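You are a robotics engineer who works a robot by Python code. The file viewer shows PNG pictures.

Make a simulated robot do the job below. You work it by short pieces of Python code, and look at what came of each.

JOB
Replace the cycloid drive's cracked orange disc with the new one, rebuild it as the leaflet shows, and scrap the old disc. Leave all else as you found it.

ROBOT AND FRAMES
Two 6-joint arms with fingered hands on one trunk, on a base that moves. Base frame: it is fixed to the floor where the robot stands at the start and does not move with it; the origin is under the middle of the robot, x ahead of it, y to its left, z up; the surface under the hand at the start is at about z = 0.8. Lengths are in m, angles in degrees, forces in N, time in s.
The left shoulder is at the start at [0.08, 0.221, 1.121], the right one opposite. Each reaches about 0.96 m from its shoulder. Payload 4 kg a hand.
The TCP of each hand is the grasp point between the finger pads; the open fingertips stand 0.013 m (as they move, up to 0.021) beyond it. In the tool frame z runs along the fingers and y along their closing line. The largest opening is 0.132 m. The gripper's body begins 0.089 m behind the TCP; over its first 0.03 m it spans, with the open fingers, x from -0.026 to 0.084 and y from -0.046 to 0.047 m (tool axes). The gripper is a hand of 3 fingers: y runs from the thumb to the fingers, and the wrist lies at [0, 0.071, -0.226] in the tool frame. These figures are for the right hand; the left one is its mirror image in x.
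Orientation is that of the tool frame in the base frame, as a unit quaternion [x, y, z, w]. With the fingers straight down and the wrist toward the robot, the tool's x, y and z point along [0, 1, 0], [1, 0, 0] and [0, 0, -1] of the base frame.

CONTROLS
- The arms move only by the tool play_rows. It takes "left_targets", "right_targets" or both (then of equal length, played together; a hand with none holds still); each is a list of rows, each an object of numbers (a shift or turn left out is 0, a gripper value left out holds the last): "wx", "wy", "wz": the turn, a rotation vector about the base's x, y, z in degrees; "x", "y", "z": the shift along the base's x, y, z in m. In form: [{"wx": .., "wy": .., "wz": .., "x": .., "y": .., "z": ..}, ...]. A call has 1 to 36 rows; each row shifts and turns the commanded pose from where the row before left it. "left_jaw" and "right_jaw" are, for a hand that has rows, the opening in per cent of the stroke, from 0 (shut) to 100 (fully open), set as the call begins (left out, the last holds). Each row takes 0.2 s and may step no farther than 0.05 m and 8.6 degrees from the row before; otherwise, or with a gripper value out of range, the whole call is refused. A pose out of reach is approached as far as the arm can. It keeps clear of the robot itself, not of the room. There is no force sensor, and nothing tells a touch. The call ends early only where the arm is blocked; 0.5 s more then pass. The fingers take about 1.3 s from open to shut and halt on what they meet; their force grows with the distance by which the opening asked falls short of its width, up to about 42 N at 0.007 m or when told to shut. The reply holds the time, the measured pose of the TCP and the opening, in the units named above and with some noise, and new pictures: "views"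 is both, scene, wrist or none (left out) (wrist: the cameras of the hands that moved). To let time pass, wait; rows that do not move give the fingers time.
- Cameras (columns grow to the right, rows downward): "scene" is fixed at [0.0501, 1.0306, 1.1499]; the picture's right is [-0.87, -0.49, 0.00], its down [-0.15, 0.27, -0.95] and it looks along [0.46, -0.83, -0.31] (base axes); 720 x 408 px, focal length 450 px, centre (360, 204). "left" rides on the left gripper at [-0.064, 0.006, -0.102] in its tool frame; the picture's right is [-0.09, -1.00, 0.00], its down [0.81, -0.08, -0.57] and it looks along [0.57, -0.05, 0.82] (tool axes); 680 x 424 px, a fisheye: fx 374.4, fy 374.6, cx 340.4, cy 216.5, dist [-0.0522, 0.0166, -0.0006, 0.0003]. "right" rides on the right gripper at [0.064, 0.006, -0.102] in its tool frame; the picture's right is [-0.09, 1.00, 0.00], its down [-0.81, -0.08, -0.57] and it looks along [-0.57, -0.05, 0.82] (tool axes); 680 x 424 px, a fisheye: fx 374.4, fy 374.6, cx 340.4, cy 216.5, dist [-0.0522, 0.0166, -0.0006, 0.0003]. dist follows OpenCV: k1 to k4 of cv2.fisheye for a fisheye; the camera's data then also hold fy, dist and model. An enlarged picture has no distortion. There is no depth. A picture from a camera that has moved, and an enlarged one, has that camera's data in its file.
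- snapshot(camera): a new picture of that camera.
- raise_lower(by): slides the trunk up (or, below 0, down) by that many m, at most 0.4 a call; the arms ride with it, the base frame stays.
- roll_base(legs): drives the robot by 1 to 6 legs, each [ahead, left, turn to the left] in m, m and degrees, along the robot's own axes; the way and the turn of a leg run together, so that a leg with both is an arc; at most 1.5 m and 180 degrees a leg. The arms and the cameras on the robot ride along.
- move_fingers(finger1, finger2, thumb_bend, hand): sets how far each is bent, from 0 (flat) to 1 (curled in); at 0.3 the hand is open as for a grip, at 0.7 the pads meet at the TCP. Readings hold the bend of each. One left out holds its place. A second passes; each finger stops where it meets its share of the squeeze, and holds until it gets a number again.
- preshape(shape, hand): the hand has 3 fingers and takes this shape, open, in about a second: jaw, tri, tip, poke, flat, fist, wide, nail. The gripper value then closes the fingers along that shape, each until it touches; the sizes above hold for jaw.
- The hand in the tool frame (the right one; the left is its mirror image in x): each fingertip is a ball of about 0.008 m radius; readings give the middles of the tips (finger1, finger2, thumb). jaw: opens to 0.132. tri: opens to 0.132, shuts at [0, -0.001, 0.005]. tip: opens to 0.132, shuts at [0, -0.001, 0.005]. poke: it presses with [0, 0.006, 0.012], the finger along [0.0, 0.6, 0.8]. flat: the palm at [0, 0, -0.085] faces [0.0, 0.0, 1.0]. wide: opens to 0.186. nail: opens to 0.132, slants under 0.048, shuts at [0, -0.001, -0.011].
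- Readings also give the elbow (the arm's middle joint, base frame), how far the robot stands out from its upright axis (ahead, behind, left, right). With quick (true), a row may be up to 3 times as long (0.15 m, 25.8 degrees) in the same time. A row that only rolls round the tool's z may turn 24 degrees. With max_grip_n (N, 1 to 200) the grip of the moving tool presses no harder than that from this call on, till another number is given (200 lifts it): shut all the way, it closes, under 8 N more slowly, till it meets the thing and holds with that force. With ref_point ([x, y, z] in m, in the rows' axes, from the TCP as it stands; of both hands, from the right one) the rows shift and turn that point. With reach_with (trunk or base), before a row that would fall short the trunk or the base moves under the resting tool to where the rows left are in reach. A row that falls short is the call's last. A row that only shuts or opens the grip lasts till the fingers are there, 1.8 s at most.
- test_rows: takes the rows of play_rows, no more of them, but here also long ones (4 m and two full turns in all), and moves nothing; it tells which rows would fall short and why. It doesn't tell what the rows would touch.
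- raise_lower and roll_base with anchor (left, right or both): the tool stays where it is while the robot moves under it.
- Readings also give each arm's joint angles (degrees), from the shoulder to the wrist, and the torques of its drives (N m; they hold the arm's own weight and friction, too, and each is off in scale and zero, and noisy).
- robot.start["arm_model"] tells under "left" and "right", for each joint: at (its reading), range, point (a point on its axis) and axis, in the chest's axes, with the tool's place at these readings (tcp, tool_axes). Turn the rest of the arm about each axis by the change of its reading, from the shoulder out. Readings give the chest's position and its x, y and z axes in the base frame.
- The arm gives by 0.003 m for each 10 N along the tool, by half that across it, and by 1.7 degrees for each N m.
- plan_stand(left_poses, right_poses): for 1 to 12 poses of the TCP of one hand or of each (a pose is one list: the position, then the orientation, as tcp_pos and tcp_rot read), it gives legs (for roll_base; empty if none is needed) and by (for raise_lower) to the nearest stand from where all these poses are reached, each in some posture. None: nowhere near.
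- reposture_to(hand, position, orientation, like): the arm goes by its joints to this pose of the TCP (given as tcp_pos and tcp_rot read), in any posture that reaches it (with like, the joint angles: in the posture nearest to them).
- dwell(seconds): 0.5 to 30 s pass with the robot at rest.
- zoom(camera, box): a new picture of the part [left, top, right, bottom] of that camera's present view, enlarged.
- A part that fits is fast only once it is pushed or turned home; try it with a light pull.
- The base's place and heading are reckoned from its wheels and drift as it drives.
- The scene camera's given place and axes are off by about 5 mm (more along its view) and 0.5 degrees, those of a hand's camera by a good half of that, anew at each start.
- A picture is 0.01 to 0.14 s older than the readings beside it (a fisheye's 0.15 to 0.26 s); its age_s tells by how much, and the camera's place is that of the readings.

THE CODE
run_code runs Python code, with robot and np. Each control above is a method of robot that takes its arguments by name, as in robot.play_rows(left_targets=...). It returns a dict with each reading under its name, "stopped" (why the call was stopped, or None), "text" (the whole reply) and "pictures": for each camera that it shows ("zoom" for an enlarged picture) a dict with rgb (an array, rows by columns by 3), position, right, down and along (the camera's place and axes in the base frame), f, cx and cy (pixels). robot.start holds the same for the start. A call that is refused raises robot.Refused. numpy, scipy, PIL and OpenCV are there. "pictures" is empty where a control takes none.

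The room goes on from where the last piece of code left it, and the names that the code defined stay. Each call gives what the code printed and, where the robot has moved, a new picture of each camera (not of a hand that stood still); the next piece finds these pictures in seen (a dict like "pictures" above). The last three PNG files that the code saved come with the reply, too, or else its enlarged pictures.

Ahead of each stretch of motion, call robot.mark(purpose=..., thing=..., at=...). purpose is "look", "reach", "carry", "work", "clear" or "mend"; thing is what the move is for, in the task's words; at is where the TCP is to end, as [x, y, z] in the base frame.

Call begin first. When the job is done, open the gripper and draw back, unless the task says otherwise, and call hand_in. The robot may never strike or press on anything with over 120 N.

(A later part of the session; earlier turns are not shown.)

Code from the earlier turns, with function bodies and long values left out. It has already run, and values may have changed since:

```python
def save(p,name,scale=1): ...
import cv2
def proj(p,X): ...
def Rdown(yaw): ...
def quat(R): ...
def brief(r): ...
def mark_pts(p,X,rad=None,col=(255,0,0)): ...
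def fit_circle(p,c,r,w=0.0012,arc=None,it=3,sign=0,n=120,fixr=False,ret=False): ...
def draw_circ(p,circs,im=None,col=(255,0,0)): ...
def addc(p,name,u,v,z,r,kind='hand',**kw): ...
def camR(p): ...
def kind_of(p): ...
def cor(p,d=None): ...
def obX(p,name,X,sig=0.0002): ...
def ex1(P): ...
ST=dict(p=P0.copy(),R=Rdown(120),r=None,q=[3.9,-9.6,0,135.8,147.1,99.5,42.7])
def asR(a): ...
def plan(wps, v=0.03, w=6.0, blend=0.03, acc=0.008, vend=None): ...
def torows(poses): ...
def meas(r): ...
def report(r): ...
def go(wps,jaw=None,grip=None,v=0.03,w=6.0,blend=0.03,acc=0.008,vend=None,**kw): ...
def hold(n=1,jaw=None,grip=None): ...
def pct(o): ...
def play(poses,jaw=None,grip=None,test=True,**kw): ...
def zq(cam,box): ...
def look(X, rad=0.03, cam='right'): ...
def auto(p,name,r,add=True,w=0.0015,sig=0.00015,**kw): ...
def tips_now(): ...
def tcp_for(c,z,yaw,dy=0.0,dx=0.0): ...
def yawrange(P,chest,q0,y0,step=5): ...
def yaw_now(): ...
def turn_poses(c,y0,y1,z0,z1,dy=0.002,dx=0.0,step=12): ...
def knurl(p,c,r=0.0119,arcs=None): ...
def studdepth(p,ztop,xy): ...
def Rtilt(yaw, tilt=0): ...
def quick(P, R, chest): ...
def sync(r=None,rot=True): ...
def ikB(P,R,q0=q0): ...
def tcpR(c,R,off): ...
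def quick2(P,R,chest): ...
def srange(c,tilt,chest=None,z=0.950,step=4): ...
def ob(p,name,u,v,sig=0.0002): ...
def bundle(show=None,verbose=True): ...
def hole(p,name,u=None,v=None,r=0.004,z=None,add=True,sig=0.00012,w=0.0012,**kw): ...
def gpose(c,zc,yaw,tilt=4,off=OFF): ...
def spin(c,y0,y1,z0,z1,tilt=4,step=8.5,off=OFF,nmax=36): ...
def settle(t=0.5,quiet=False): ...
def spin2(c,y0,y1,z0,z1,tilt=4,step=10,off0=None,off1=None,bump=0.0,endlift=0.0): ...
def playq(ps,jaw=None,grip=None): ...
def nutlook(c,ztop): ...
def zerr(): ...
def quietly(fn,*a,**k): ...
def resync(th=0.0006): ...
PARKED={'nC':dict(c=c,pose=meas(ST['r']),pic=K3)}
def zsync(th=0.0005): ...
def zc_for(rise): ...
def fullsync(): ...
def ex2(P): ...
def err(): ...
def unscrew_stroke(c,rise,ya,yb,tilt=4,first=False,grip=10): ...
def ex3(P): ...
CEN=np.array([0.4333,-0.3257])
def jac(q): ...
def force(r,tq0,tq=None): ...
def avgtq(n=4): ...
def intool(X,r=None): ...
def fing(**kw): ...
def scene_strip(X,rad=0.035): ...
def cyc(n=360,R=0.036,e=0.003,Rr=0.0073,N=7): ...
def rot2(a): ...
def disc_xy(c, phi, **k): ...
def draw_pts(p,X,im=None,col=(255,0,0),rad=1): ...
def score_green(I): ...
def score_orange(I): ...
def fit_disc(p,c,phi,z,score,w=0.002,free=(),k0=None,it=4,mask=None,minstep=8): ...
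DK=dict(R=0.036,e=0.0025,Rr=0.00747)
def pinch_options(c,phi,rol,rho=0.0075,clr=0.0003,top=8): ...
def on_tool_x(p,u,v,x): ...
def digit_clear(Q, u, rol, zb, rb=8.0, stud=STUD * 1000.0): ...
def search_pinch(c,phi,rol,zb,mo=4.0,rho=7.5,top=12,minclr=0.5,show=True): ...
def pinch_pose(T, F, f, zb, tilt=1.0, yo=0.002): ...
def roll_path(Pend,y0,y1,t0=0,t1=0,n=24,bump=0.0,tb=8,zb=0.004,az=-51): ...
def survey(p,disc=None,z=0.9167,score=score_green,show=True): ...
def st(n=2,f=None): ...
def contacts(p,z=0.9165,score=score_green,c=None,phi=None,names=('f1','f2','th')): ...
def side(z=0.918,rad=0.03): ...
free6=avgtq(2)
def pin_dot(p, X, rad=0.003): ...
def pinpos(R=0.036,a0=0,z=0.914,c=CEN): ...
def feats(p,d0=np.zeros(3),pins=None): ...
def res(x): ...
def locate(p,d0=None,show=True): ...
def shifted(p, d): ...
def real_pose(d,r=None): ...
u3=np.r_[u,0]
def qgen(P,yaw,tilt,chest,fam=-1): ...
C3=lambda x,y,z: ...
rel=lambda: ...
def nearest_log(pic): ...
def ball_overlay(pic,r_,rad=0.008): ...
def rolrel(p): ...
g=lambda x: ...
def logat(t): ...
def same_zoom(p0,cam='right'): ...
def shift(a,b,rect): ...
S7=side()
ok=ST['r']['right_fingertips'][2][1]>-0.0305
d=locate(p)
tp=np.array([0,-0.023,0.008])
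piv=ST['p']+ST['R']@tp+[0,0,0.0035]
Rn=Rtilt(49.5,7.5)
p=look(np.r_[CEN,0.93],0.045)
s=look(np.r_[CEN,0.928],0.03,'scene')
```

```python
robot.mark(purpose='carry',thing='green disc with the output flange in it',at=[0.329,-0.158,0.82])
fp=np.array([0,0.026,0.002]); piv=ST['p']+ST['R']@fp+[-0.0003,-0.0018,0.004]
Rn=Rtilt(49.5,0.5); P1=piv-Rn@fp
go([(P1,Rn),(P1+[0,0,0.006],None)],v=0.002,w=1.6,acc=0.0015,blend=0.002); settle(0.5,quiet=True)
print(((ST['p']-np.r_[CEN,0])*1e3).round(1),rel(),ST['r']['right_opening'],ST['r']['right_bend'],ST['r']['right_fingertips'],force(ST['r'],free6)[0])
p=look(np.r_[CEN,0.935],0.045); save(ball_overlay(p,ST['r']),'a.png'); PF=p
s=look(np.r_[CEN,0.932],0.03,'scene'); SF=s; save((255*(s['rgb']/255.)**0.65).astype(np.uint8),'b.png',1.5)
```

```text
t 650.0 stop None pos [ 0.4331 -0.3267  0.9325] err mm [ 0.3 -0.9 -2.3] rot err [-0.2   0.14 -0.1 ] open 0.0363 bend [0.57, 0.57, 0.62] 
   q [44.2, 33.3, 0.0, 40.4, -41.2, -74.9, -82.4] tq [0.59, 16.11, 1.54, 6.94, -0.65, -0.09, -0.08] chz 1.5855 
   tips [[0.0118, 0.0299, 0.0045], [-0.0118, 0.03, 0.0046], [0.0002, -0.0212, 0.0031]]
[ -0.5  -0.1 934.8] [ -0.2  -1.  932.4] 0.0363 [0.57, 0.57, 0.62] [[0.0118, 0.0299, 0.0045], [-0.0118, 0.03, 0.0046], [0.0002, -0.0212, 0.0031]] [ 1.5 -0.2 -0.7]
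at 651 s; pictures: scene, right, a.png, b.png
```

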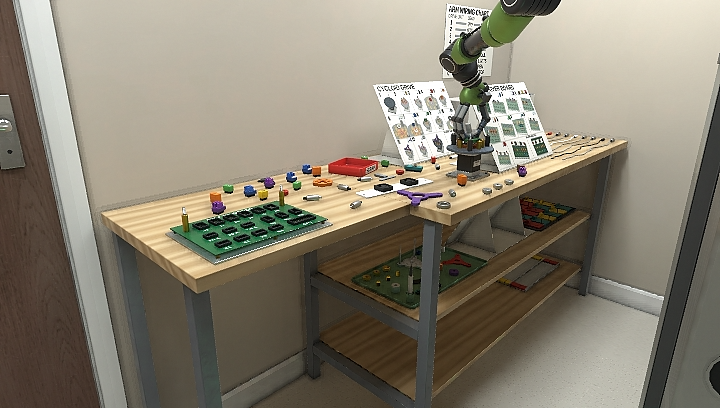

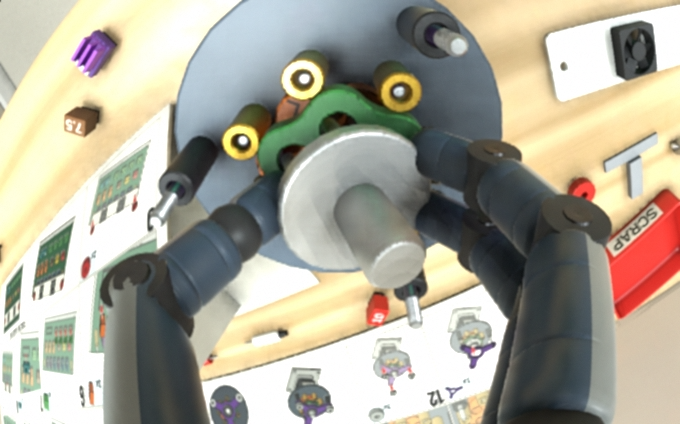

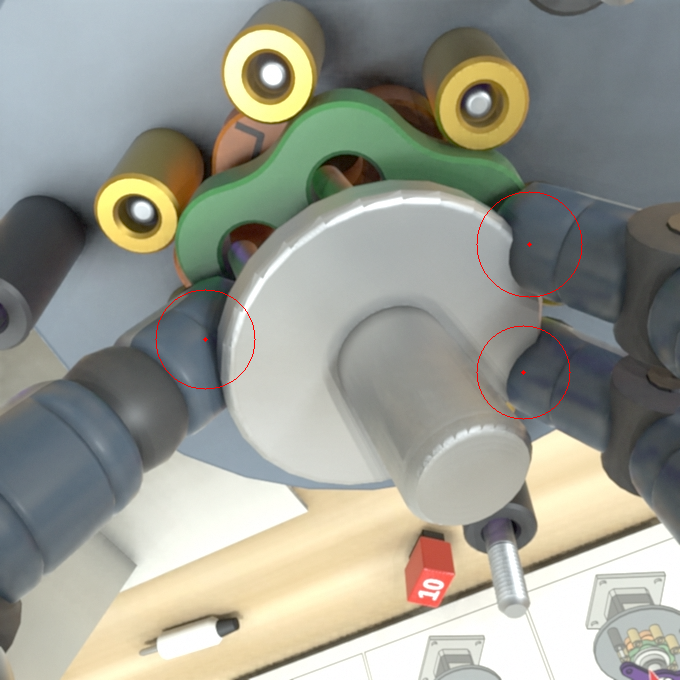

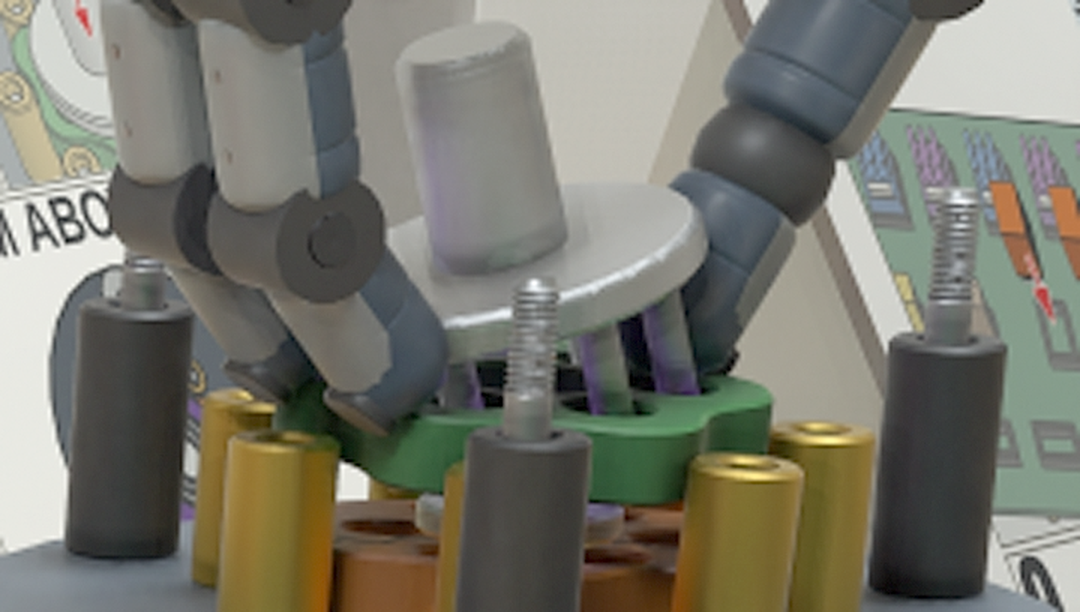

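```python
robot.mark(purpose='carry',thing='output flange',at=[0.362,-0.085,0.82])
pv=C3(0.5,1.5,917); tl=ST['R'].T@(pv-ST['p']); Rn=Rtilt(49.5,12.5); P1=pv+[0,0,0.005]-Rn@tl
print(((P1-np.r_[CEN,0])*1e3).round(1))
go([(P1,Rn)],v=0.002,w=1.8,acc=0.0015); settle(0.5,quiet=True)
print(rel(),ST['r']['right_opening'],ST['r']['right_bend'],ST['r']['right_fingertips'],force(ST['r'],free6)[0])
p=look(np.r_[CEN,0.935],0.045); save(ball_overlay(p,ST['r']),'a.png'); PF=p
s=look(np.r_[CEN,0.932],0.03,'scene'); SF=s; save((255*(s['rgb']/255.)**0.65).astype(np.uint8),'b.png',1.5)
```

```text
[ -2.9  -2.9 939. ]
t 652.5 stop None pos [ 0.4305 -0.33    0.9377] err mm [ 0.1 -1.4 -1.3] rot err [ 0.02  0.09 -0.12] open 0.0361 bend [0.57, 0.57, 0.62] 
   q [49.5, 33.7, 0.0, 42.3, -28.5, -73.2, -91.5] tq [0.08, 17.17, 1.3, 7.5, -0.19, 0.31, 0.09] chz 1.5852 
   tips [[0.0118, 0.0299, 0.0045], [-0.0118, 0.03, 0.0046], [0.0002, -0.0212, 0.0031]]
[ -2.9  -4.4 937.6] 0.0361 [0.57, 0.57, 0.62] [[0.0118, 0.0299, 0.0045], [-0.0118, 0.03, 0.0046], [0.0002, -0.0212, 0.0031]] [-0.7  0.2 -0.5]
at 653 s; pictures: scene, right, a.png, b.png
```

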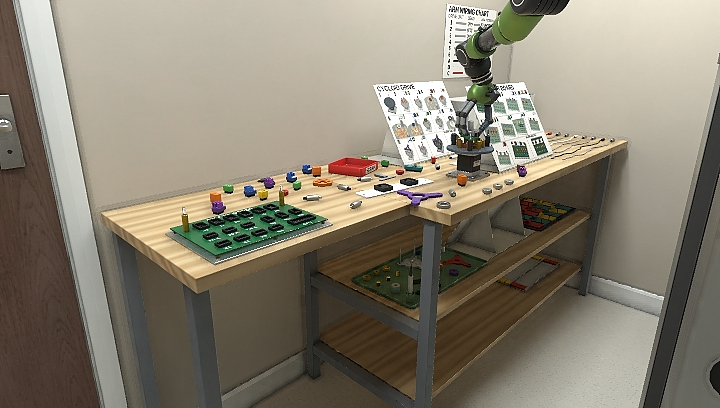

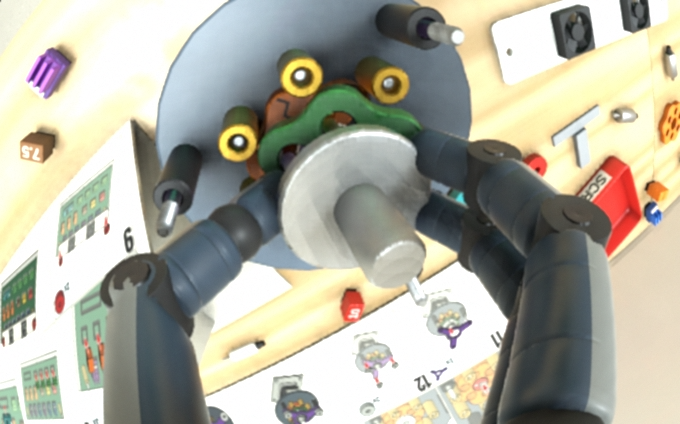

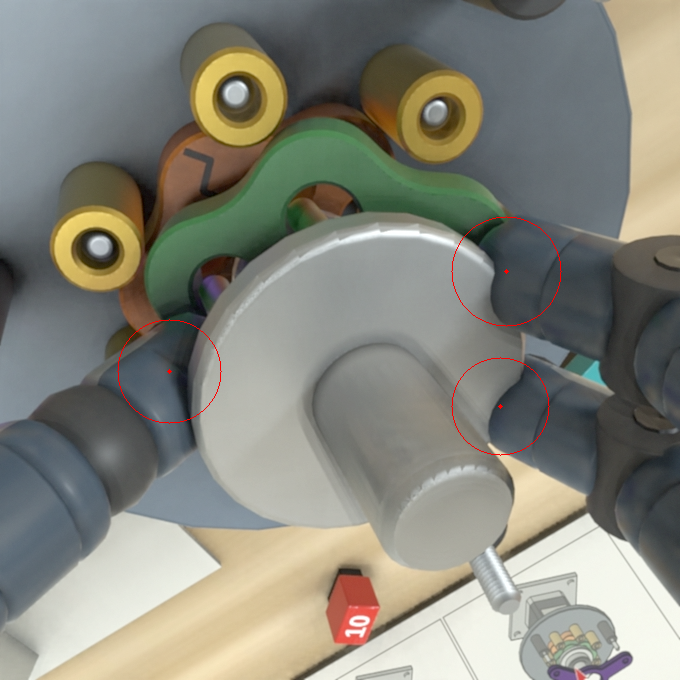

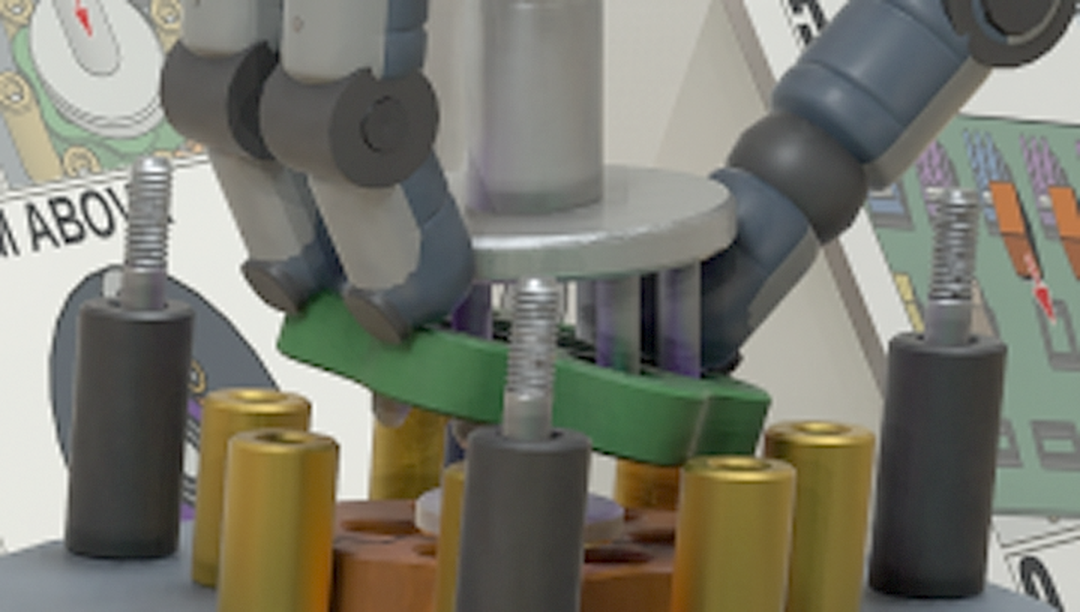

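```python
robot.mark(purpose='carry',thing='green disc with the output flange in it',at=[0.327,-0.161,0.832])
H0=zq('right',[200,60,480,320])
go([(C3(-2.5,-2.5,950),None),(C3(-2.5,-1.5,978),Rtilt(49.5,6))],v=0.005,w=1.5,acc=0.002,blend=0.005); settle(0.5,quiet=True)
print(rel(),ST['r']['right_opening'],ST['r']['right_bend'],ST['r']['right_fingertips'])
H1=zq('right',[200,60,480,320]); save(np.hstack([H0['rgb'],H1['rgb']]),'a.png')
s=look(np.r_[CEN,0.965],0.035,'scene'); save((255*(s['rgb']/255.)**0.65).astype(np.uint8),'b.png',1.5)
```

```text
t 655.4 stop None pos [ 0.4305 -0.3264  0.9761] err mm [-0.3  0.8 -1.9] rot err [-0.07  0.17 -0.03] open 0.0361 bend [0.57, 0.57, 0.62] 
   q [46.8, 29.9, 0.0, 54.8, -34.1, -82.0, -92.4] tq [-0.27, 16.56, 1.46, 7.53, -0.47, 0.12, 0.12] chz 1.5852 
   tips [[0.0118, 0.0299, 0.0045], [-0.0118, 0.03, 0.0046], [0.0002, -0.0212, 0.0031]]
[ -2.8  -0.6 976.1] 0.0361 [0.57, 0.57, 0.62] [[0.0118, 0.0299, 0.0045], [-0.0118, 0.03, 0.0046], [0.0002, -0.0212, 0.0031]]
at 656 s; pictures: scene, right, a.png, b.png
```

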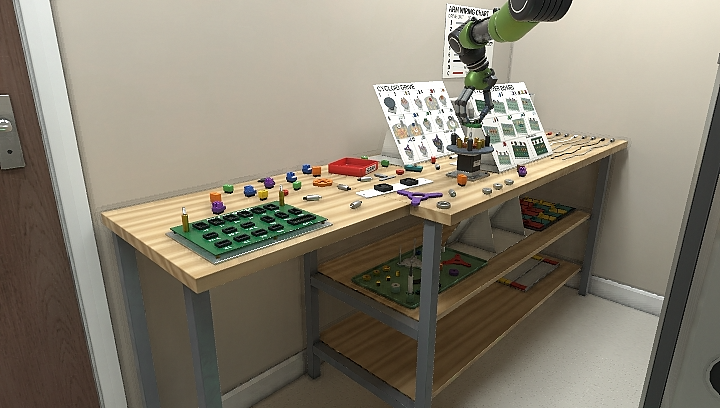

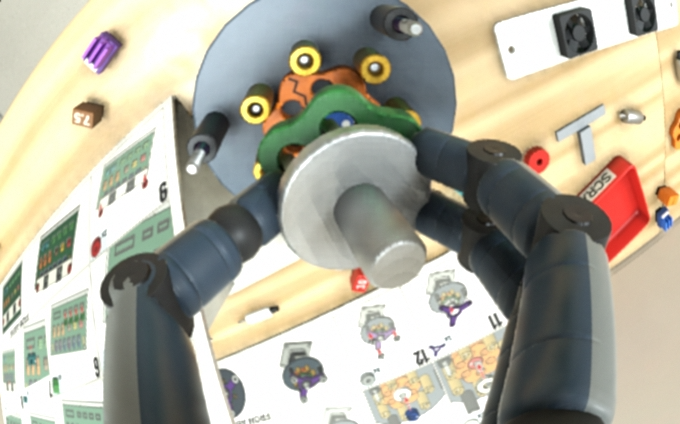

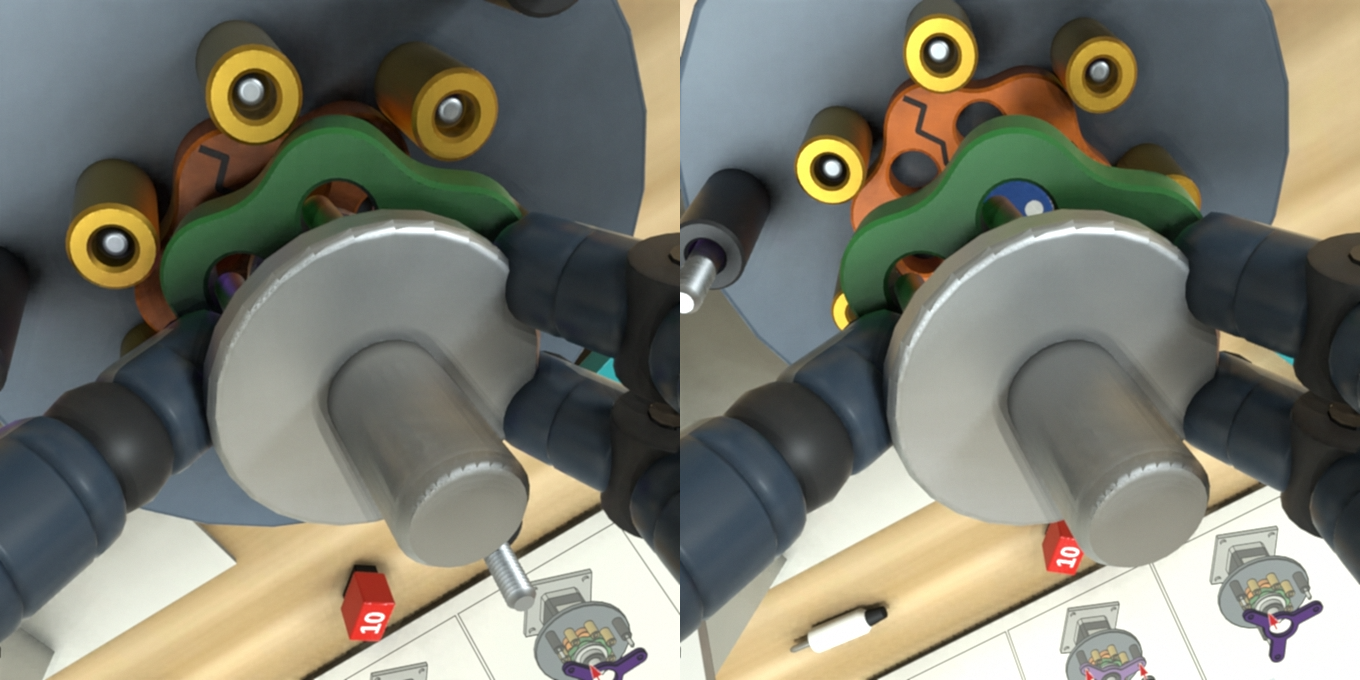

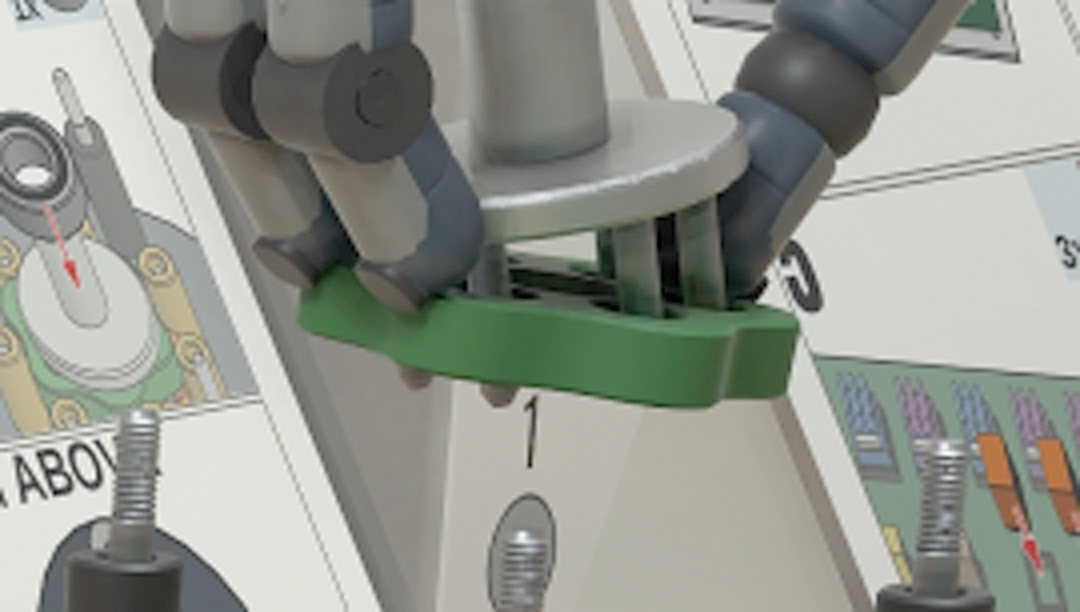

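```python
NA=np.array([0.3285,-0.1585]); T=NA-0.003*u3[:2]
ps=plan([(np.r_[CEN+0.55*(T-CEN),0.975],Rtilt(49.5,2)),(np.r_[T,0.90],Rtilt(49.5,-3)),(np.r_[T,0.850],None)],v=0.016,w=3,acc=0.003,blend=0.04)
print(len(ps)); play(ps); settle(0.5,quiet=True)
H2=zq('right',[200,60,480,320]); save(np.hstack([H1['rgb'],H2['rgb']]),'a.png')
s=look(np.r_[NA,0.828],0.03,'scene'); SF=s; save((255*(s['rgb']/255.)**0.65).astype(np.uint8),'b.png',1.5)
print(meas(ST['r'])[0],ST['r']['right_fingertips'])
```

```text
23
t 660.9 stop None pos [ 0.328  -0.1587  0.8482] err mm [ 1.4  2.1 -1.8] rot err [-0.28 -0.28 -0.24] open 0.0361 bend [0.57, 0.57, 0.62] 
   q [35.3, 2.4, 0.0, 69.7, -43.6, -80.0, -73.8] tq [0.18, 7.34, 1.24, 6.83, -0.64, 0.1, 0.06] chz 1.5864 
   tips [[0.0118, 0.0299, 0.0045], [-0.0118, 0.03, 0.0046], [0.0002, -0.0212, 0.0031]]
[ 0.3279 -0.1588  0.8483] [[0.0118, 0.0299, 0.0045], [-0.0118, 0.03, 0.0046], [0.0002, -0.0212, 0.0031]]
at 661 s; pictures: scene, right, a.png, b.png
```

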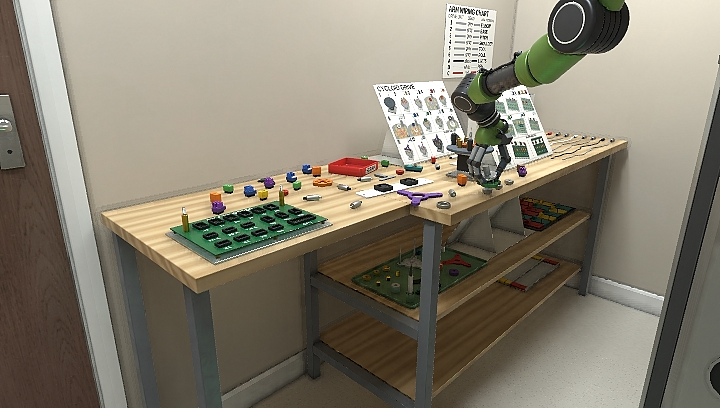

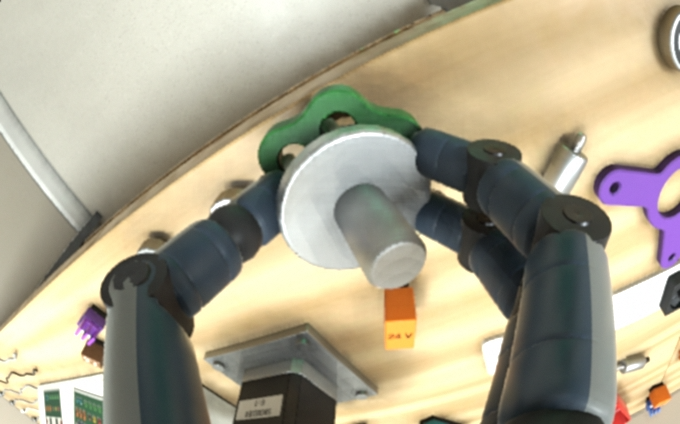

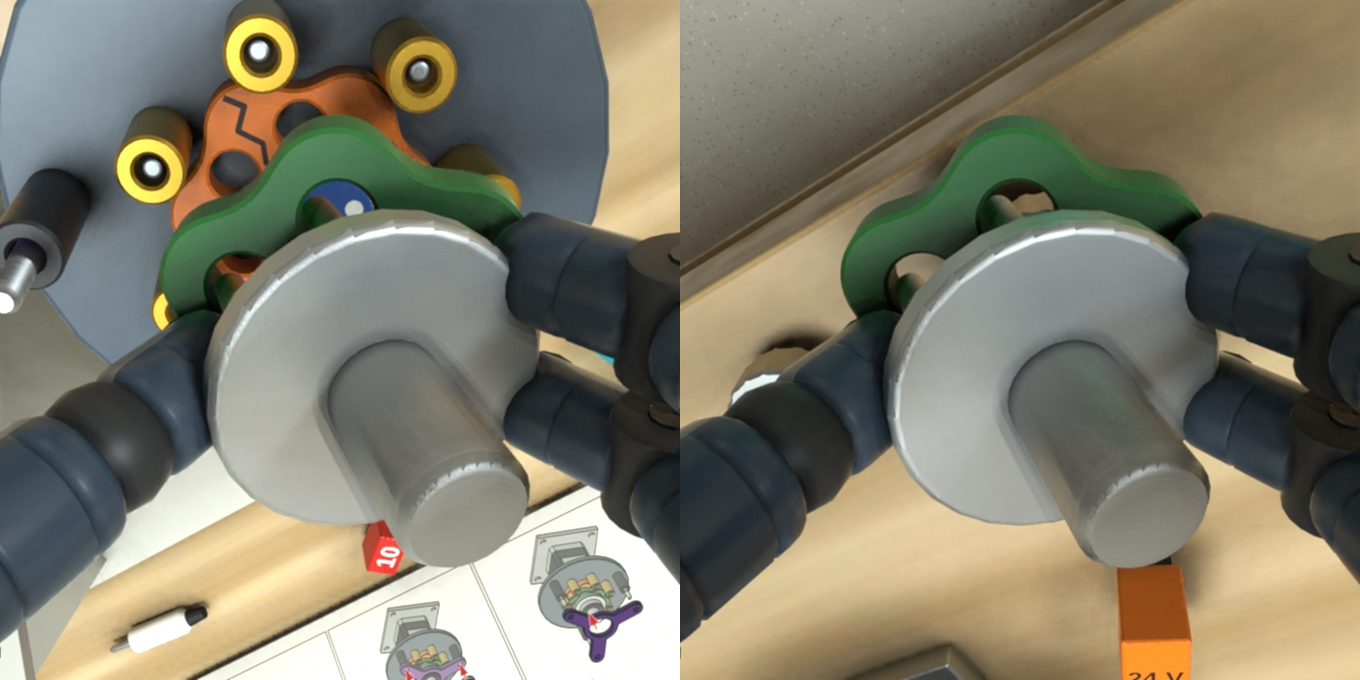

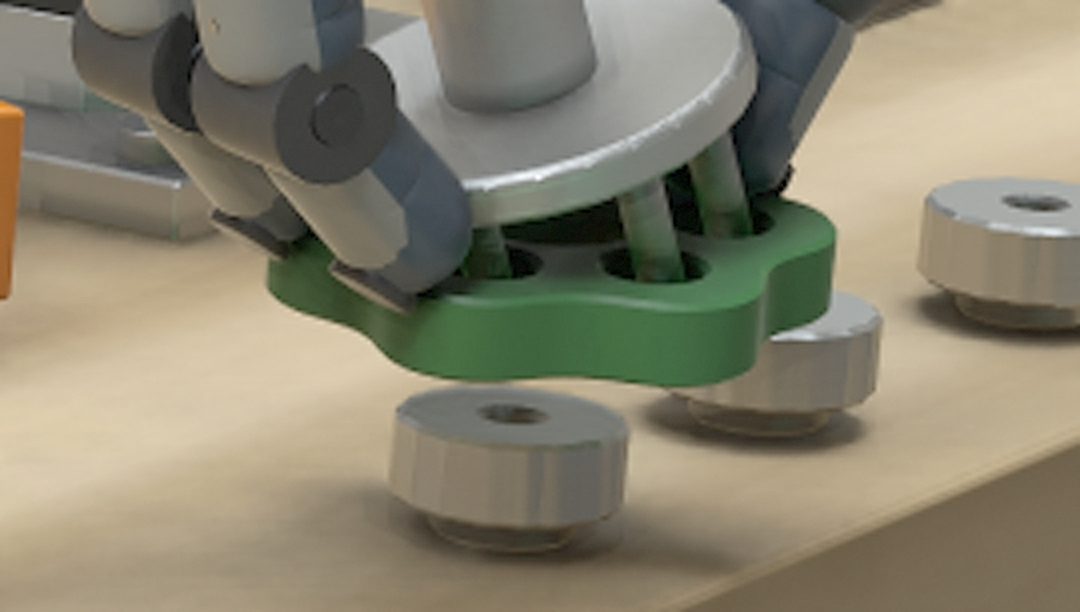

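```python
P,R=meas(ST['r']); p=look(P+[0,0,-0.009],0.045)
def sil(s,c,phi,z0,z1):
    B,_=disc_xy(c,phi,**DK); a=proj(s,np.c_[B,np.full(len(B),z0)]); b=proj(s,np.c_[B,np.full(len(B),z1)]); return a,b
res=[]
for z in (0.837,0.839,0.841):
    x,n,inl,E,B=fit_disc(p,P[:2]+0.001*u3[:2],109,z,score_green,w=0.003,k0=DK,it=6); print(z,x.round(2),n,round(inl,2)); res.append((z,x))
z,x=res[1]
im=np.ascontiguousarray((255*(SF['rgb']/255.)**0.65).astype(np.uint8)); im=cv2.resize(im,None,fx=1.5,fy=1.5)
a,b=sil(SF,x[:2]/1e3,x[2],z,z-0.01)
for u,v in np.r_[a,b]*1.5: cv2.circle(im,(int(u),int(v)),1,(255,0,0),-1)
th=np.linspace(0,6.28,60)
for u,v in proj(SF,np.c_[NA[0]+0.013*np.cos(th),NA[1]+0.013*np.sin(th),np.full(60,0.815)])*1.5: cv2.circle(im,(int(u),int(v)),1,(0,0,255),-1)
save(im,'b.png')
im=p['rgb'].copy(); B,_=disc_xy(x[:2]/1e3,x[2],**DK)
for u,v in proj(p,np.c_[B,np.full(len(B),z)]): cv2.circle(im,(int(u),int(v)),1,(255,0,0),-1)
for cc in (NA,PARKED['nB']['c'][:2]):
    for u,v in proj(p,np.c_[cc[0]+0.013*np.cos(th),cc[1]+0.013*np.sin(th),np.full(60,0.815)]): cv2.circle(im,(int(u),int(v)),1,(0,0,255),-1)
save(im,'a.png',1.3)
```

```text
0.837 [ 327.7  -157.05  111.9 ] 136 0.86
0.839 [ 327.41 -156.49  112.02] 139 0.9
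0.841 [ 327.22 -155.68  111.86] 135 0.83
at 661 s; pictures: b.png, a.png
```

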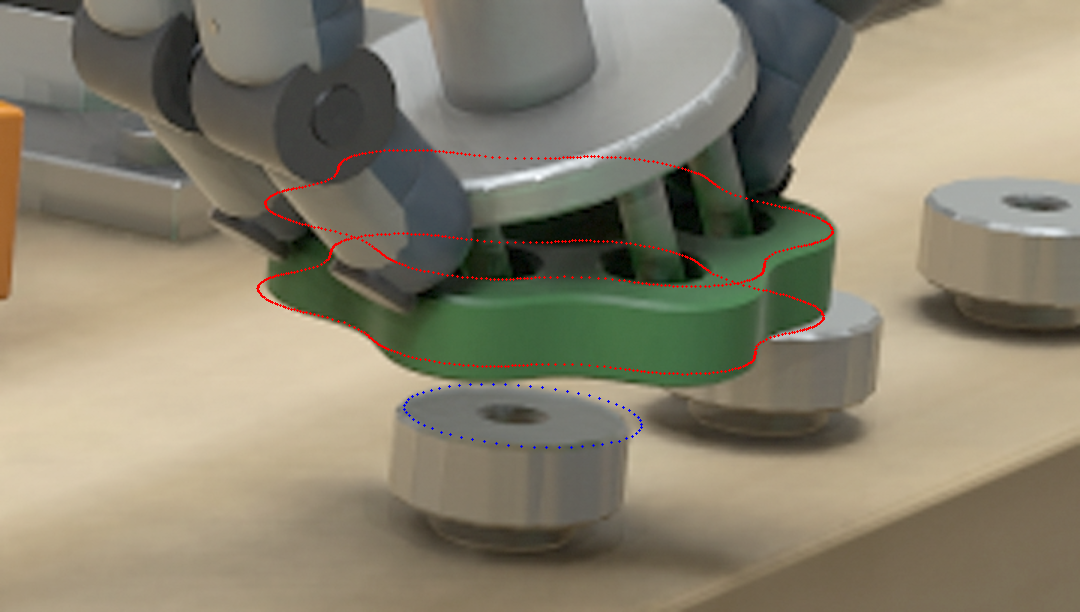

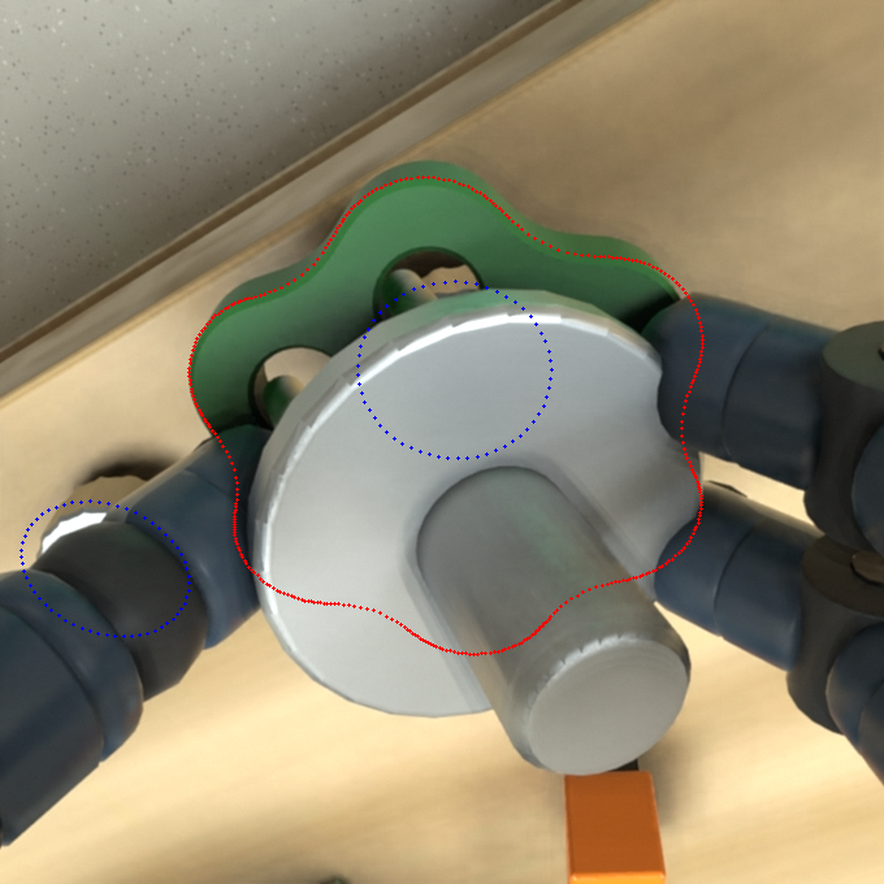

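```python
free8=avgtq(2)
go([(np.array([0.3303,-0.1608,0.843]),None),(np.array([0.3303,-0.1608,0.8388]),None)],v=0.003,acc=0.002,blend=0.002); settle(quiet=True)
P,R=meas(ST['r']); print(P,force(ST['r'],free8)[0])
p=look(P+[0,0,-0.009],0.045); z=P[2]-0.0113
x,n,inl,E,B=fit_disc(p,P[:2]+0.001*u3[:2],111,z,score_green,w=0.003,k0=DK,it=6); print(z,x.round(2),n,round(inl,2)); save(p,'a.png')
s=look(np.r_[NA,0.822],0.03,'scene'); SF=s; save((255*(s['rgb']/255.)**0.65).astype(np.uint8),'b.png',1.5)
```

```text
t 663.9 stop None pos [ 0.3309 -0.1603  0.8405] err mm [0.6 0.5 1.7] rot err [-0.28 -0.28 -0.24] open 0.0361 bend [0.57, 0.57, 0.62] 
   q [35.0, 3.6, 0.0, 66.5, -43.8, -78.8, -72.2] tq [-0.27, 8.11, 1.36, 7.15, -0.55, 0.11, 0.14] chz 1.5864 
   tips [[0.0118, 0.0299, 0.0045], [-0.0118, 0.03, 0.0046], [0.0002, -0.0212, 0.0031]]
[ 0.331  -0.1603  0.8404] [-0.1 -0.1  0.1]
0.8291000000000001 [ 332.63 -156.68  112.21] 135 0.95
at 664 s; pictures: scene, right, a.png, b.png
```

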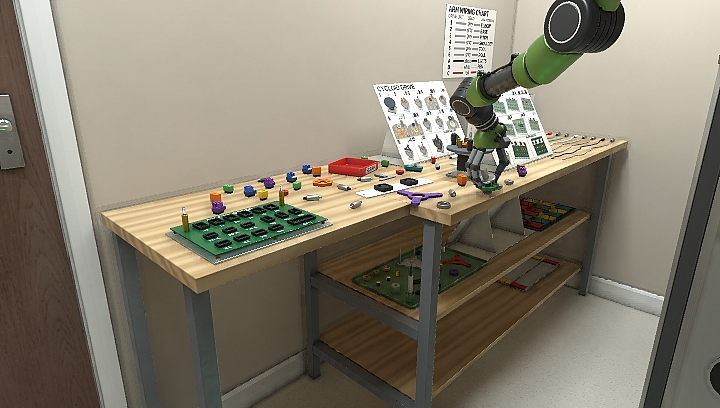

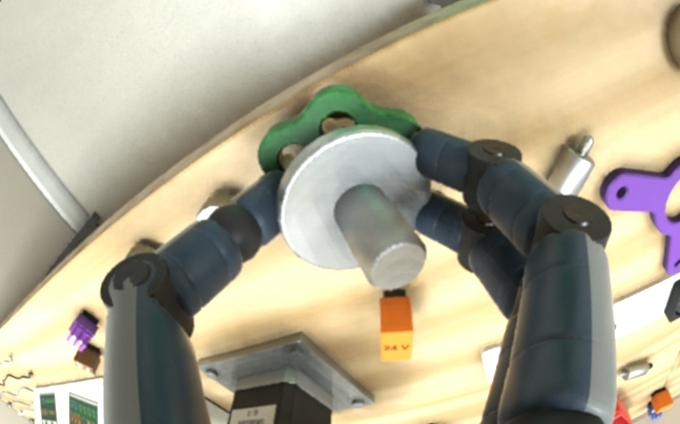

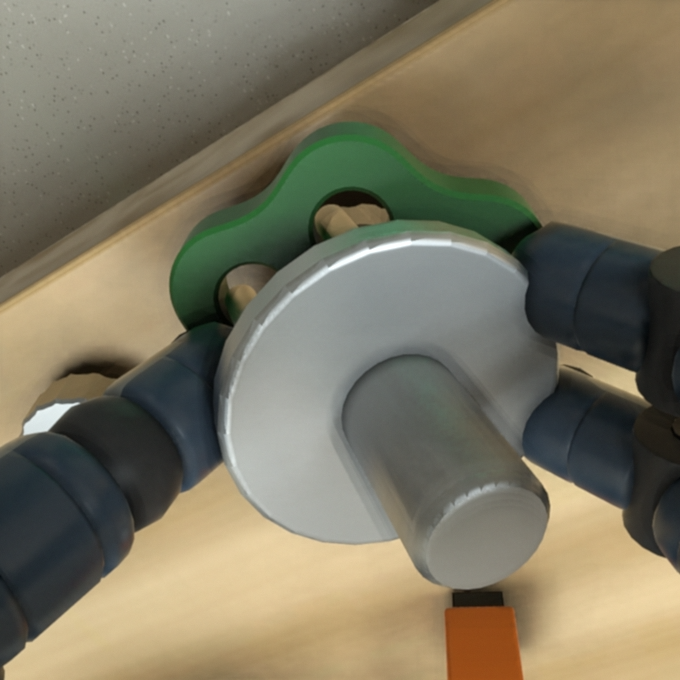

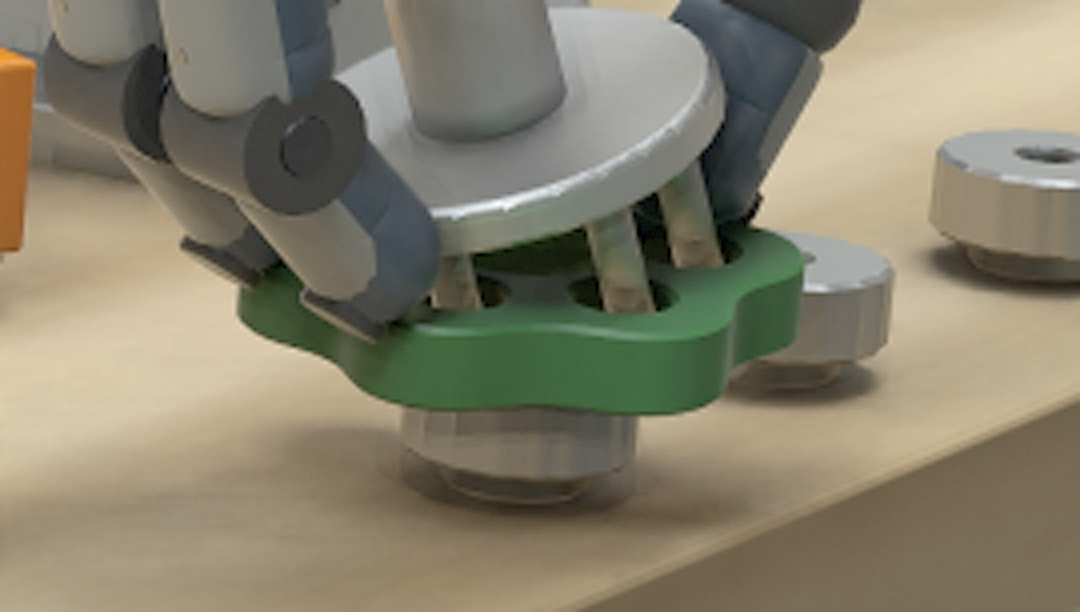

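```python
go([(np.array([0.3297,-0.1612,0.8356]),None)],v=0.002,acc=0.0015); settle(quiet=True); P,R=meas(ST['r']); print(P,force(ST['r'],free8)[0])
s=look(np.r_[NA,0.822],0.03,'scene'); Sa=(255*(s['rgb']/255.)**0.65).astype(np.uint8)
save(Sa,'b.png',1.5)
```

```text
t 665.9 stop None pos [ 0.3308 -0.1612  0.8358] err mm [1.1 0.  0.2] rot err [-0.17 -0.31 -0.09] open 0.0365 bend [0.57, 0.56, 0.62] 
   q [35.1, 4.1, 0.0, 65.2, -43.9, -78.1, -71.7] tq [0.96, 7.17, 1.43, 6.33, -0.46, 0.39, 0.17] chz 1.5865 
   tips [[0.0118, 0.0299, 0.0045], [-0.0118, 0.03, 0.0046], [0.0002, -0.0201, 0.0028]]
[ 0.3308 -0.1612  0.8357] [-0.6  1.4  3.1]
at 666 s; pictures: scene, right, b.png
```

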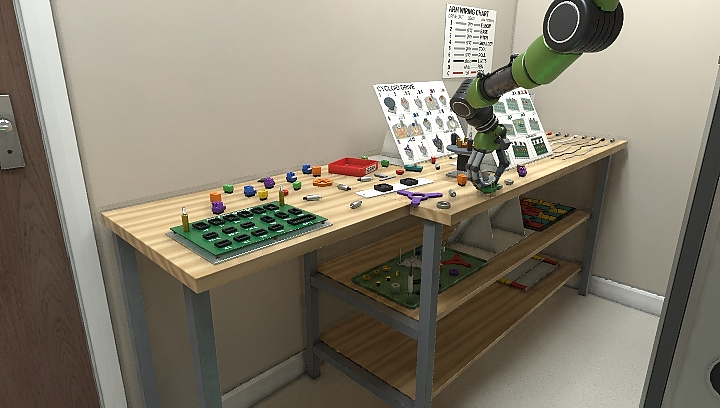

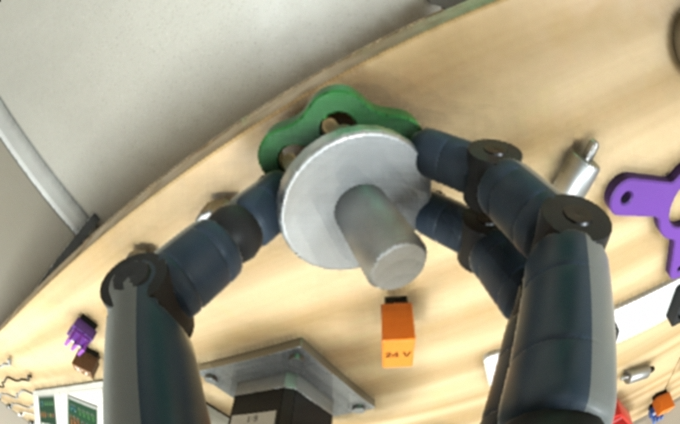

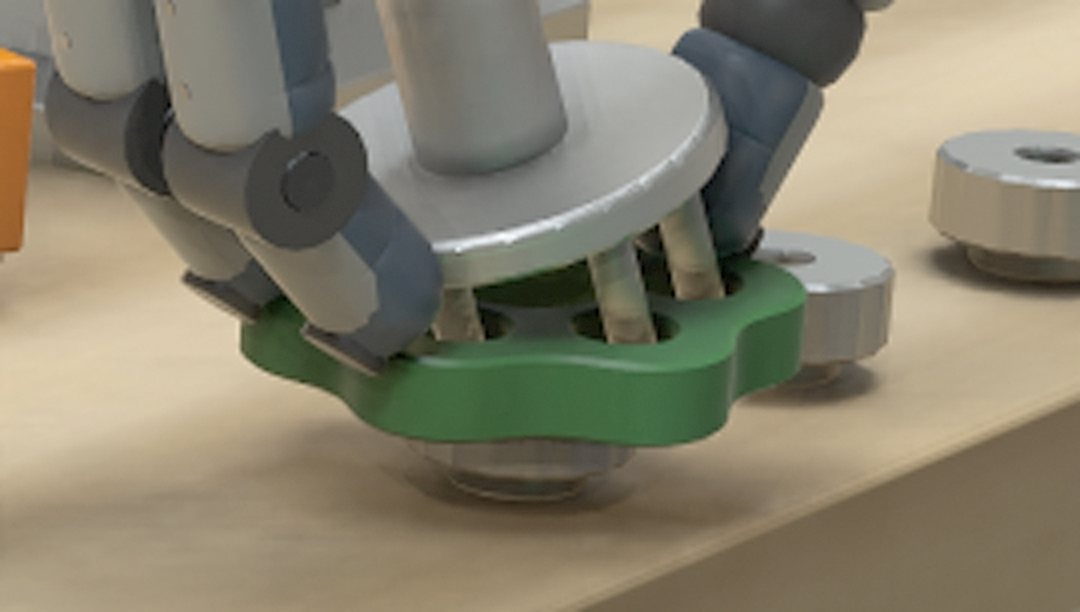

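```python
robot.mark(purpose='clear',thing='green disc with the output flange in it',at=[0.33,-0.16,0.89])
play([(np.array([0.3297,-0.1612,0.8368]),ST['R'])]*2,jaw=pct(0.047),test=False); settle(quiet=True); P,R=meas(ST['r']); print(P,force(ST['r'],free8)[0])
s=look(np.r_[NA,0.822],0.03,'scene'); Sa=(255*(s['rgb']/255.)**0.65).astype(np.uint8)
save(Sa,'b.png',1.5)
```

```text
t 667.4 stop None pos [ 0.3292 -0.1608  0.8342] err mm [-0.5  0.4 -2.6] rot err [-0.17 -0.32 -0.24] open 0.0497 bend [0.56, 0.56, 0.54] 
   q [35.2, 4.1, 0.0, 65.2, -43.9, -78.0, -71.7] tq [-0.46, 7.04, 1.41, 6.73, -0.5, 0.05, 0.13] chz 1.5854 
   tips [[0.012, 0.03, 0.0049], [-0.0124, 0.032, 0.0051], [-0.0001, -0.0361, 0.0049]]
[ 0.3293 -0.1607  0.8342] [-0.1 -0.   1. ]
at 668 s; pictures: scene, right, b.png
```

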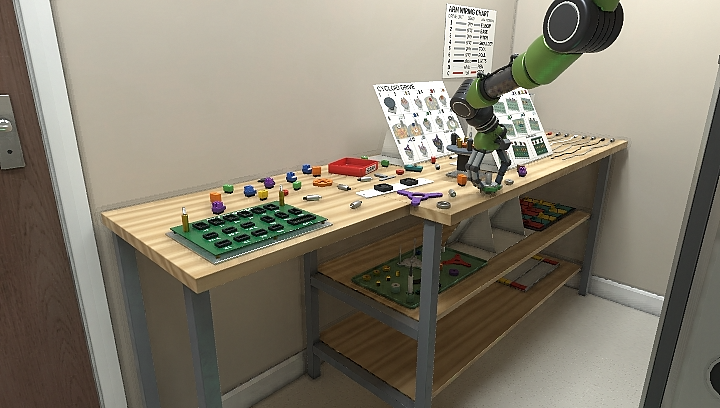

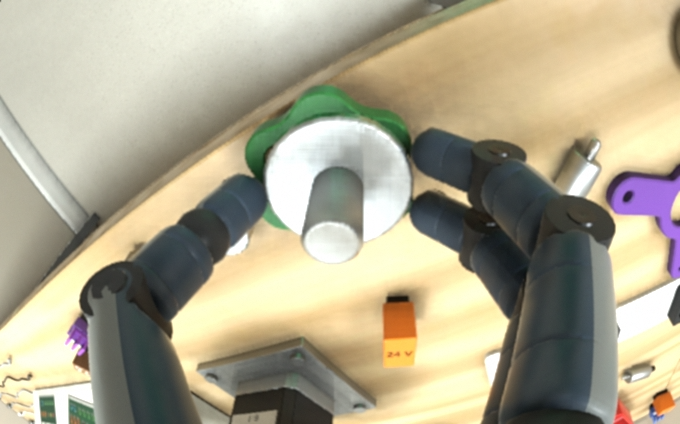

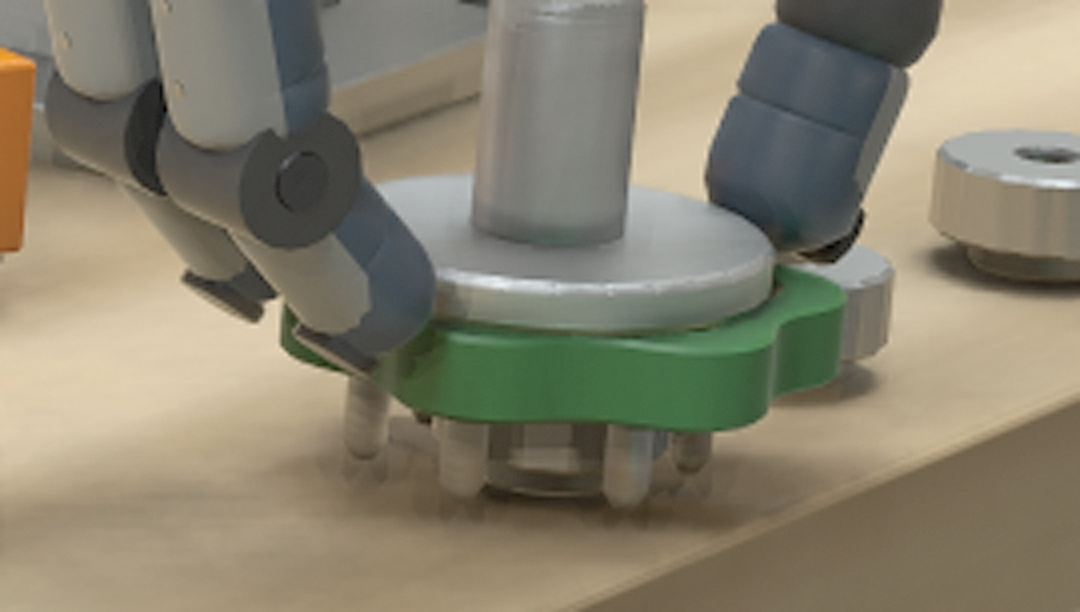

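```python
ps=[(ST['p'].copy(),ST['R'])]*2+plan([(np.array([0.3275,-0.163,0.875]),Rtilt(49.5,0))],v=0.012,acc=0.004)
play(ps,jaw=pct(0.066)); settle(quiet=True)
p=look(np.r_[0.326,-0.161,0.825],0.045); save(p,'a.png')
x,n,inl,E,B=fit_disc(p,np.array([0.3265,-0.162]),111,0.825,score_green,w=0.004,k0=DK,it=7); print('green',x.round(2),n,round(inl,2))
c,rr,inl=fit_circle(p,[x[0]/1e3+0.002,x[1]/1e3+0.002,0.8316],0.024,w=0.003,it=5); print('flange',c,rr,inl)
PARKED['stack']=dict(c=x[:2]/1e3,phi=x[2],fl=c,pic=p,pose=meas(ST['r']))
s=look(np.r_[NA,0.822],0.03,'scene'); save((255*(s['rgb']/255.)**0.65).astype(np.uint8),'b.png',1.2)
r=robot.preshape(shape='nail',hand='right'); ST['r']=r
robot.mark(purpose='reach',thing='blue cam',at=C3(1,2,935).tolist())
ps=plan([(np.array([0.345,-0.19,0.965]),None),(C3(1,2,965),None),(C3(1,2,945),None)],v=0.035,acc=0.008,blend=0.03); print(len(ps))
play(ps,jaw=pct(0.026),grip=5); settle(quiet=True)
p=look(np.r_[CEN,0.912],0.045); d=locate(p); save(p,'c.png',1.3); PC=p
```

```text
t 670.3 stop None pos [ 0.3272 -0.1623  0.8755] err mm [-0.3  0.7  0.5] rot err [-0.29 -0.14  0.  ] open 0.0651 bend [0.5, 0.5, 0.5] 
   q [37.4, 0.7, 0.0, 76.9, -40.5, -82.1, -79.5] tq [0.14, 6.11, 1.4, 7.19, -0.39, 0.0, 0.05] chz 1.5854 
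   tips [[0.0122, 0.0414, 0.0052], [-0.0115, 0.0394, 0.0049], [-0.0005, -0.0426, 0.0036]]
green [ 327.65 -162.68  110.88] 294 0.59
flange [ 0.3292 -0.1605  0.8316] 0.023615588891133757 0.7
12
t 675.1 stop None pos [ 0.4337 -0.3236  0.9444] err mm [-0.6  0.1 -0.6] rot err [-0.15 -0.07  0.  ] open 0.0256 bend [0.67, 0.67, 0.48] 
   q [43.7, 31.9, 0.0, 44.7, -41.2, -77.4, -83.7] tq [-0.14, 16.07, 1.82, 7.42, -0.46, 0.08, 0.02] chz 1.5859 
   tips [[0.0119, 0.0206, -0.0111], [-0.0111, 0.0212, -0.0112], [0.0004, -0.0225, -0.0125]]
locate [-1.43 -0.62  0.12] ['p0', 'p1', 'p2', 'p4', 'p5'] rms 0.03
at 676 s; pictures: scene, right, a.png, b.png, c.png
```

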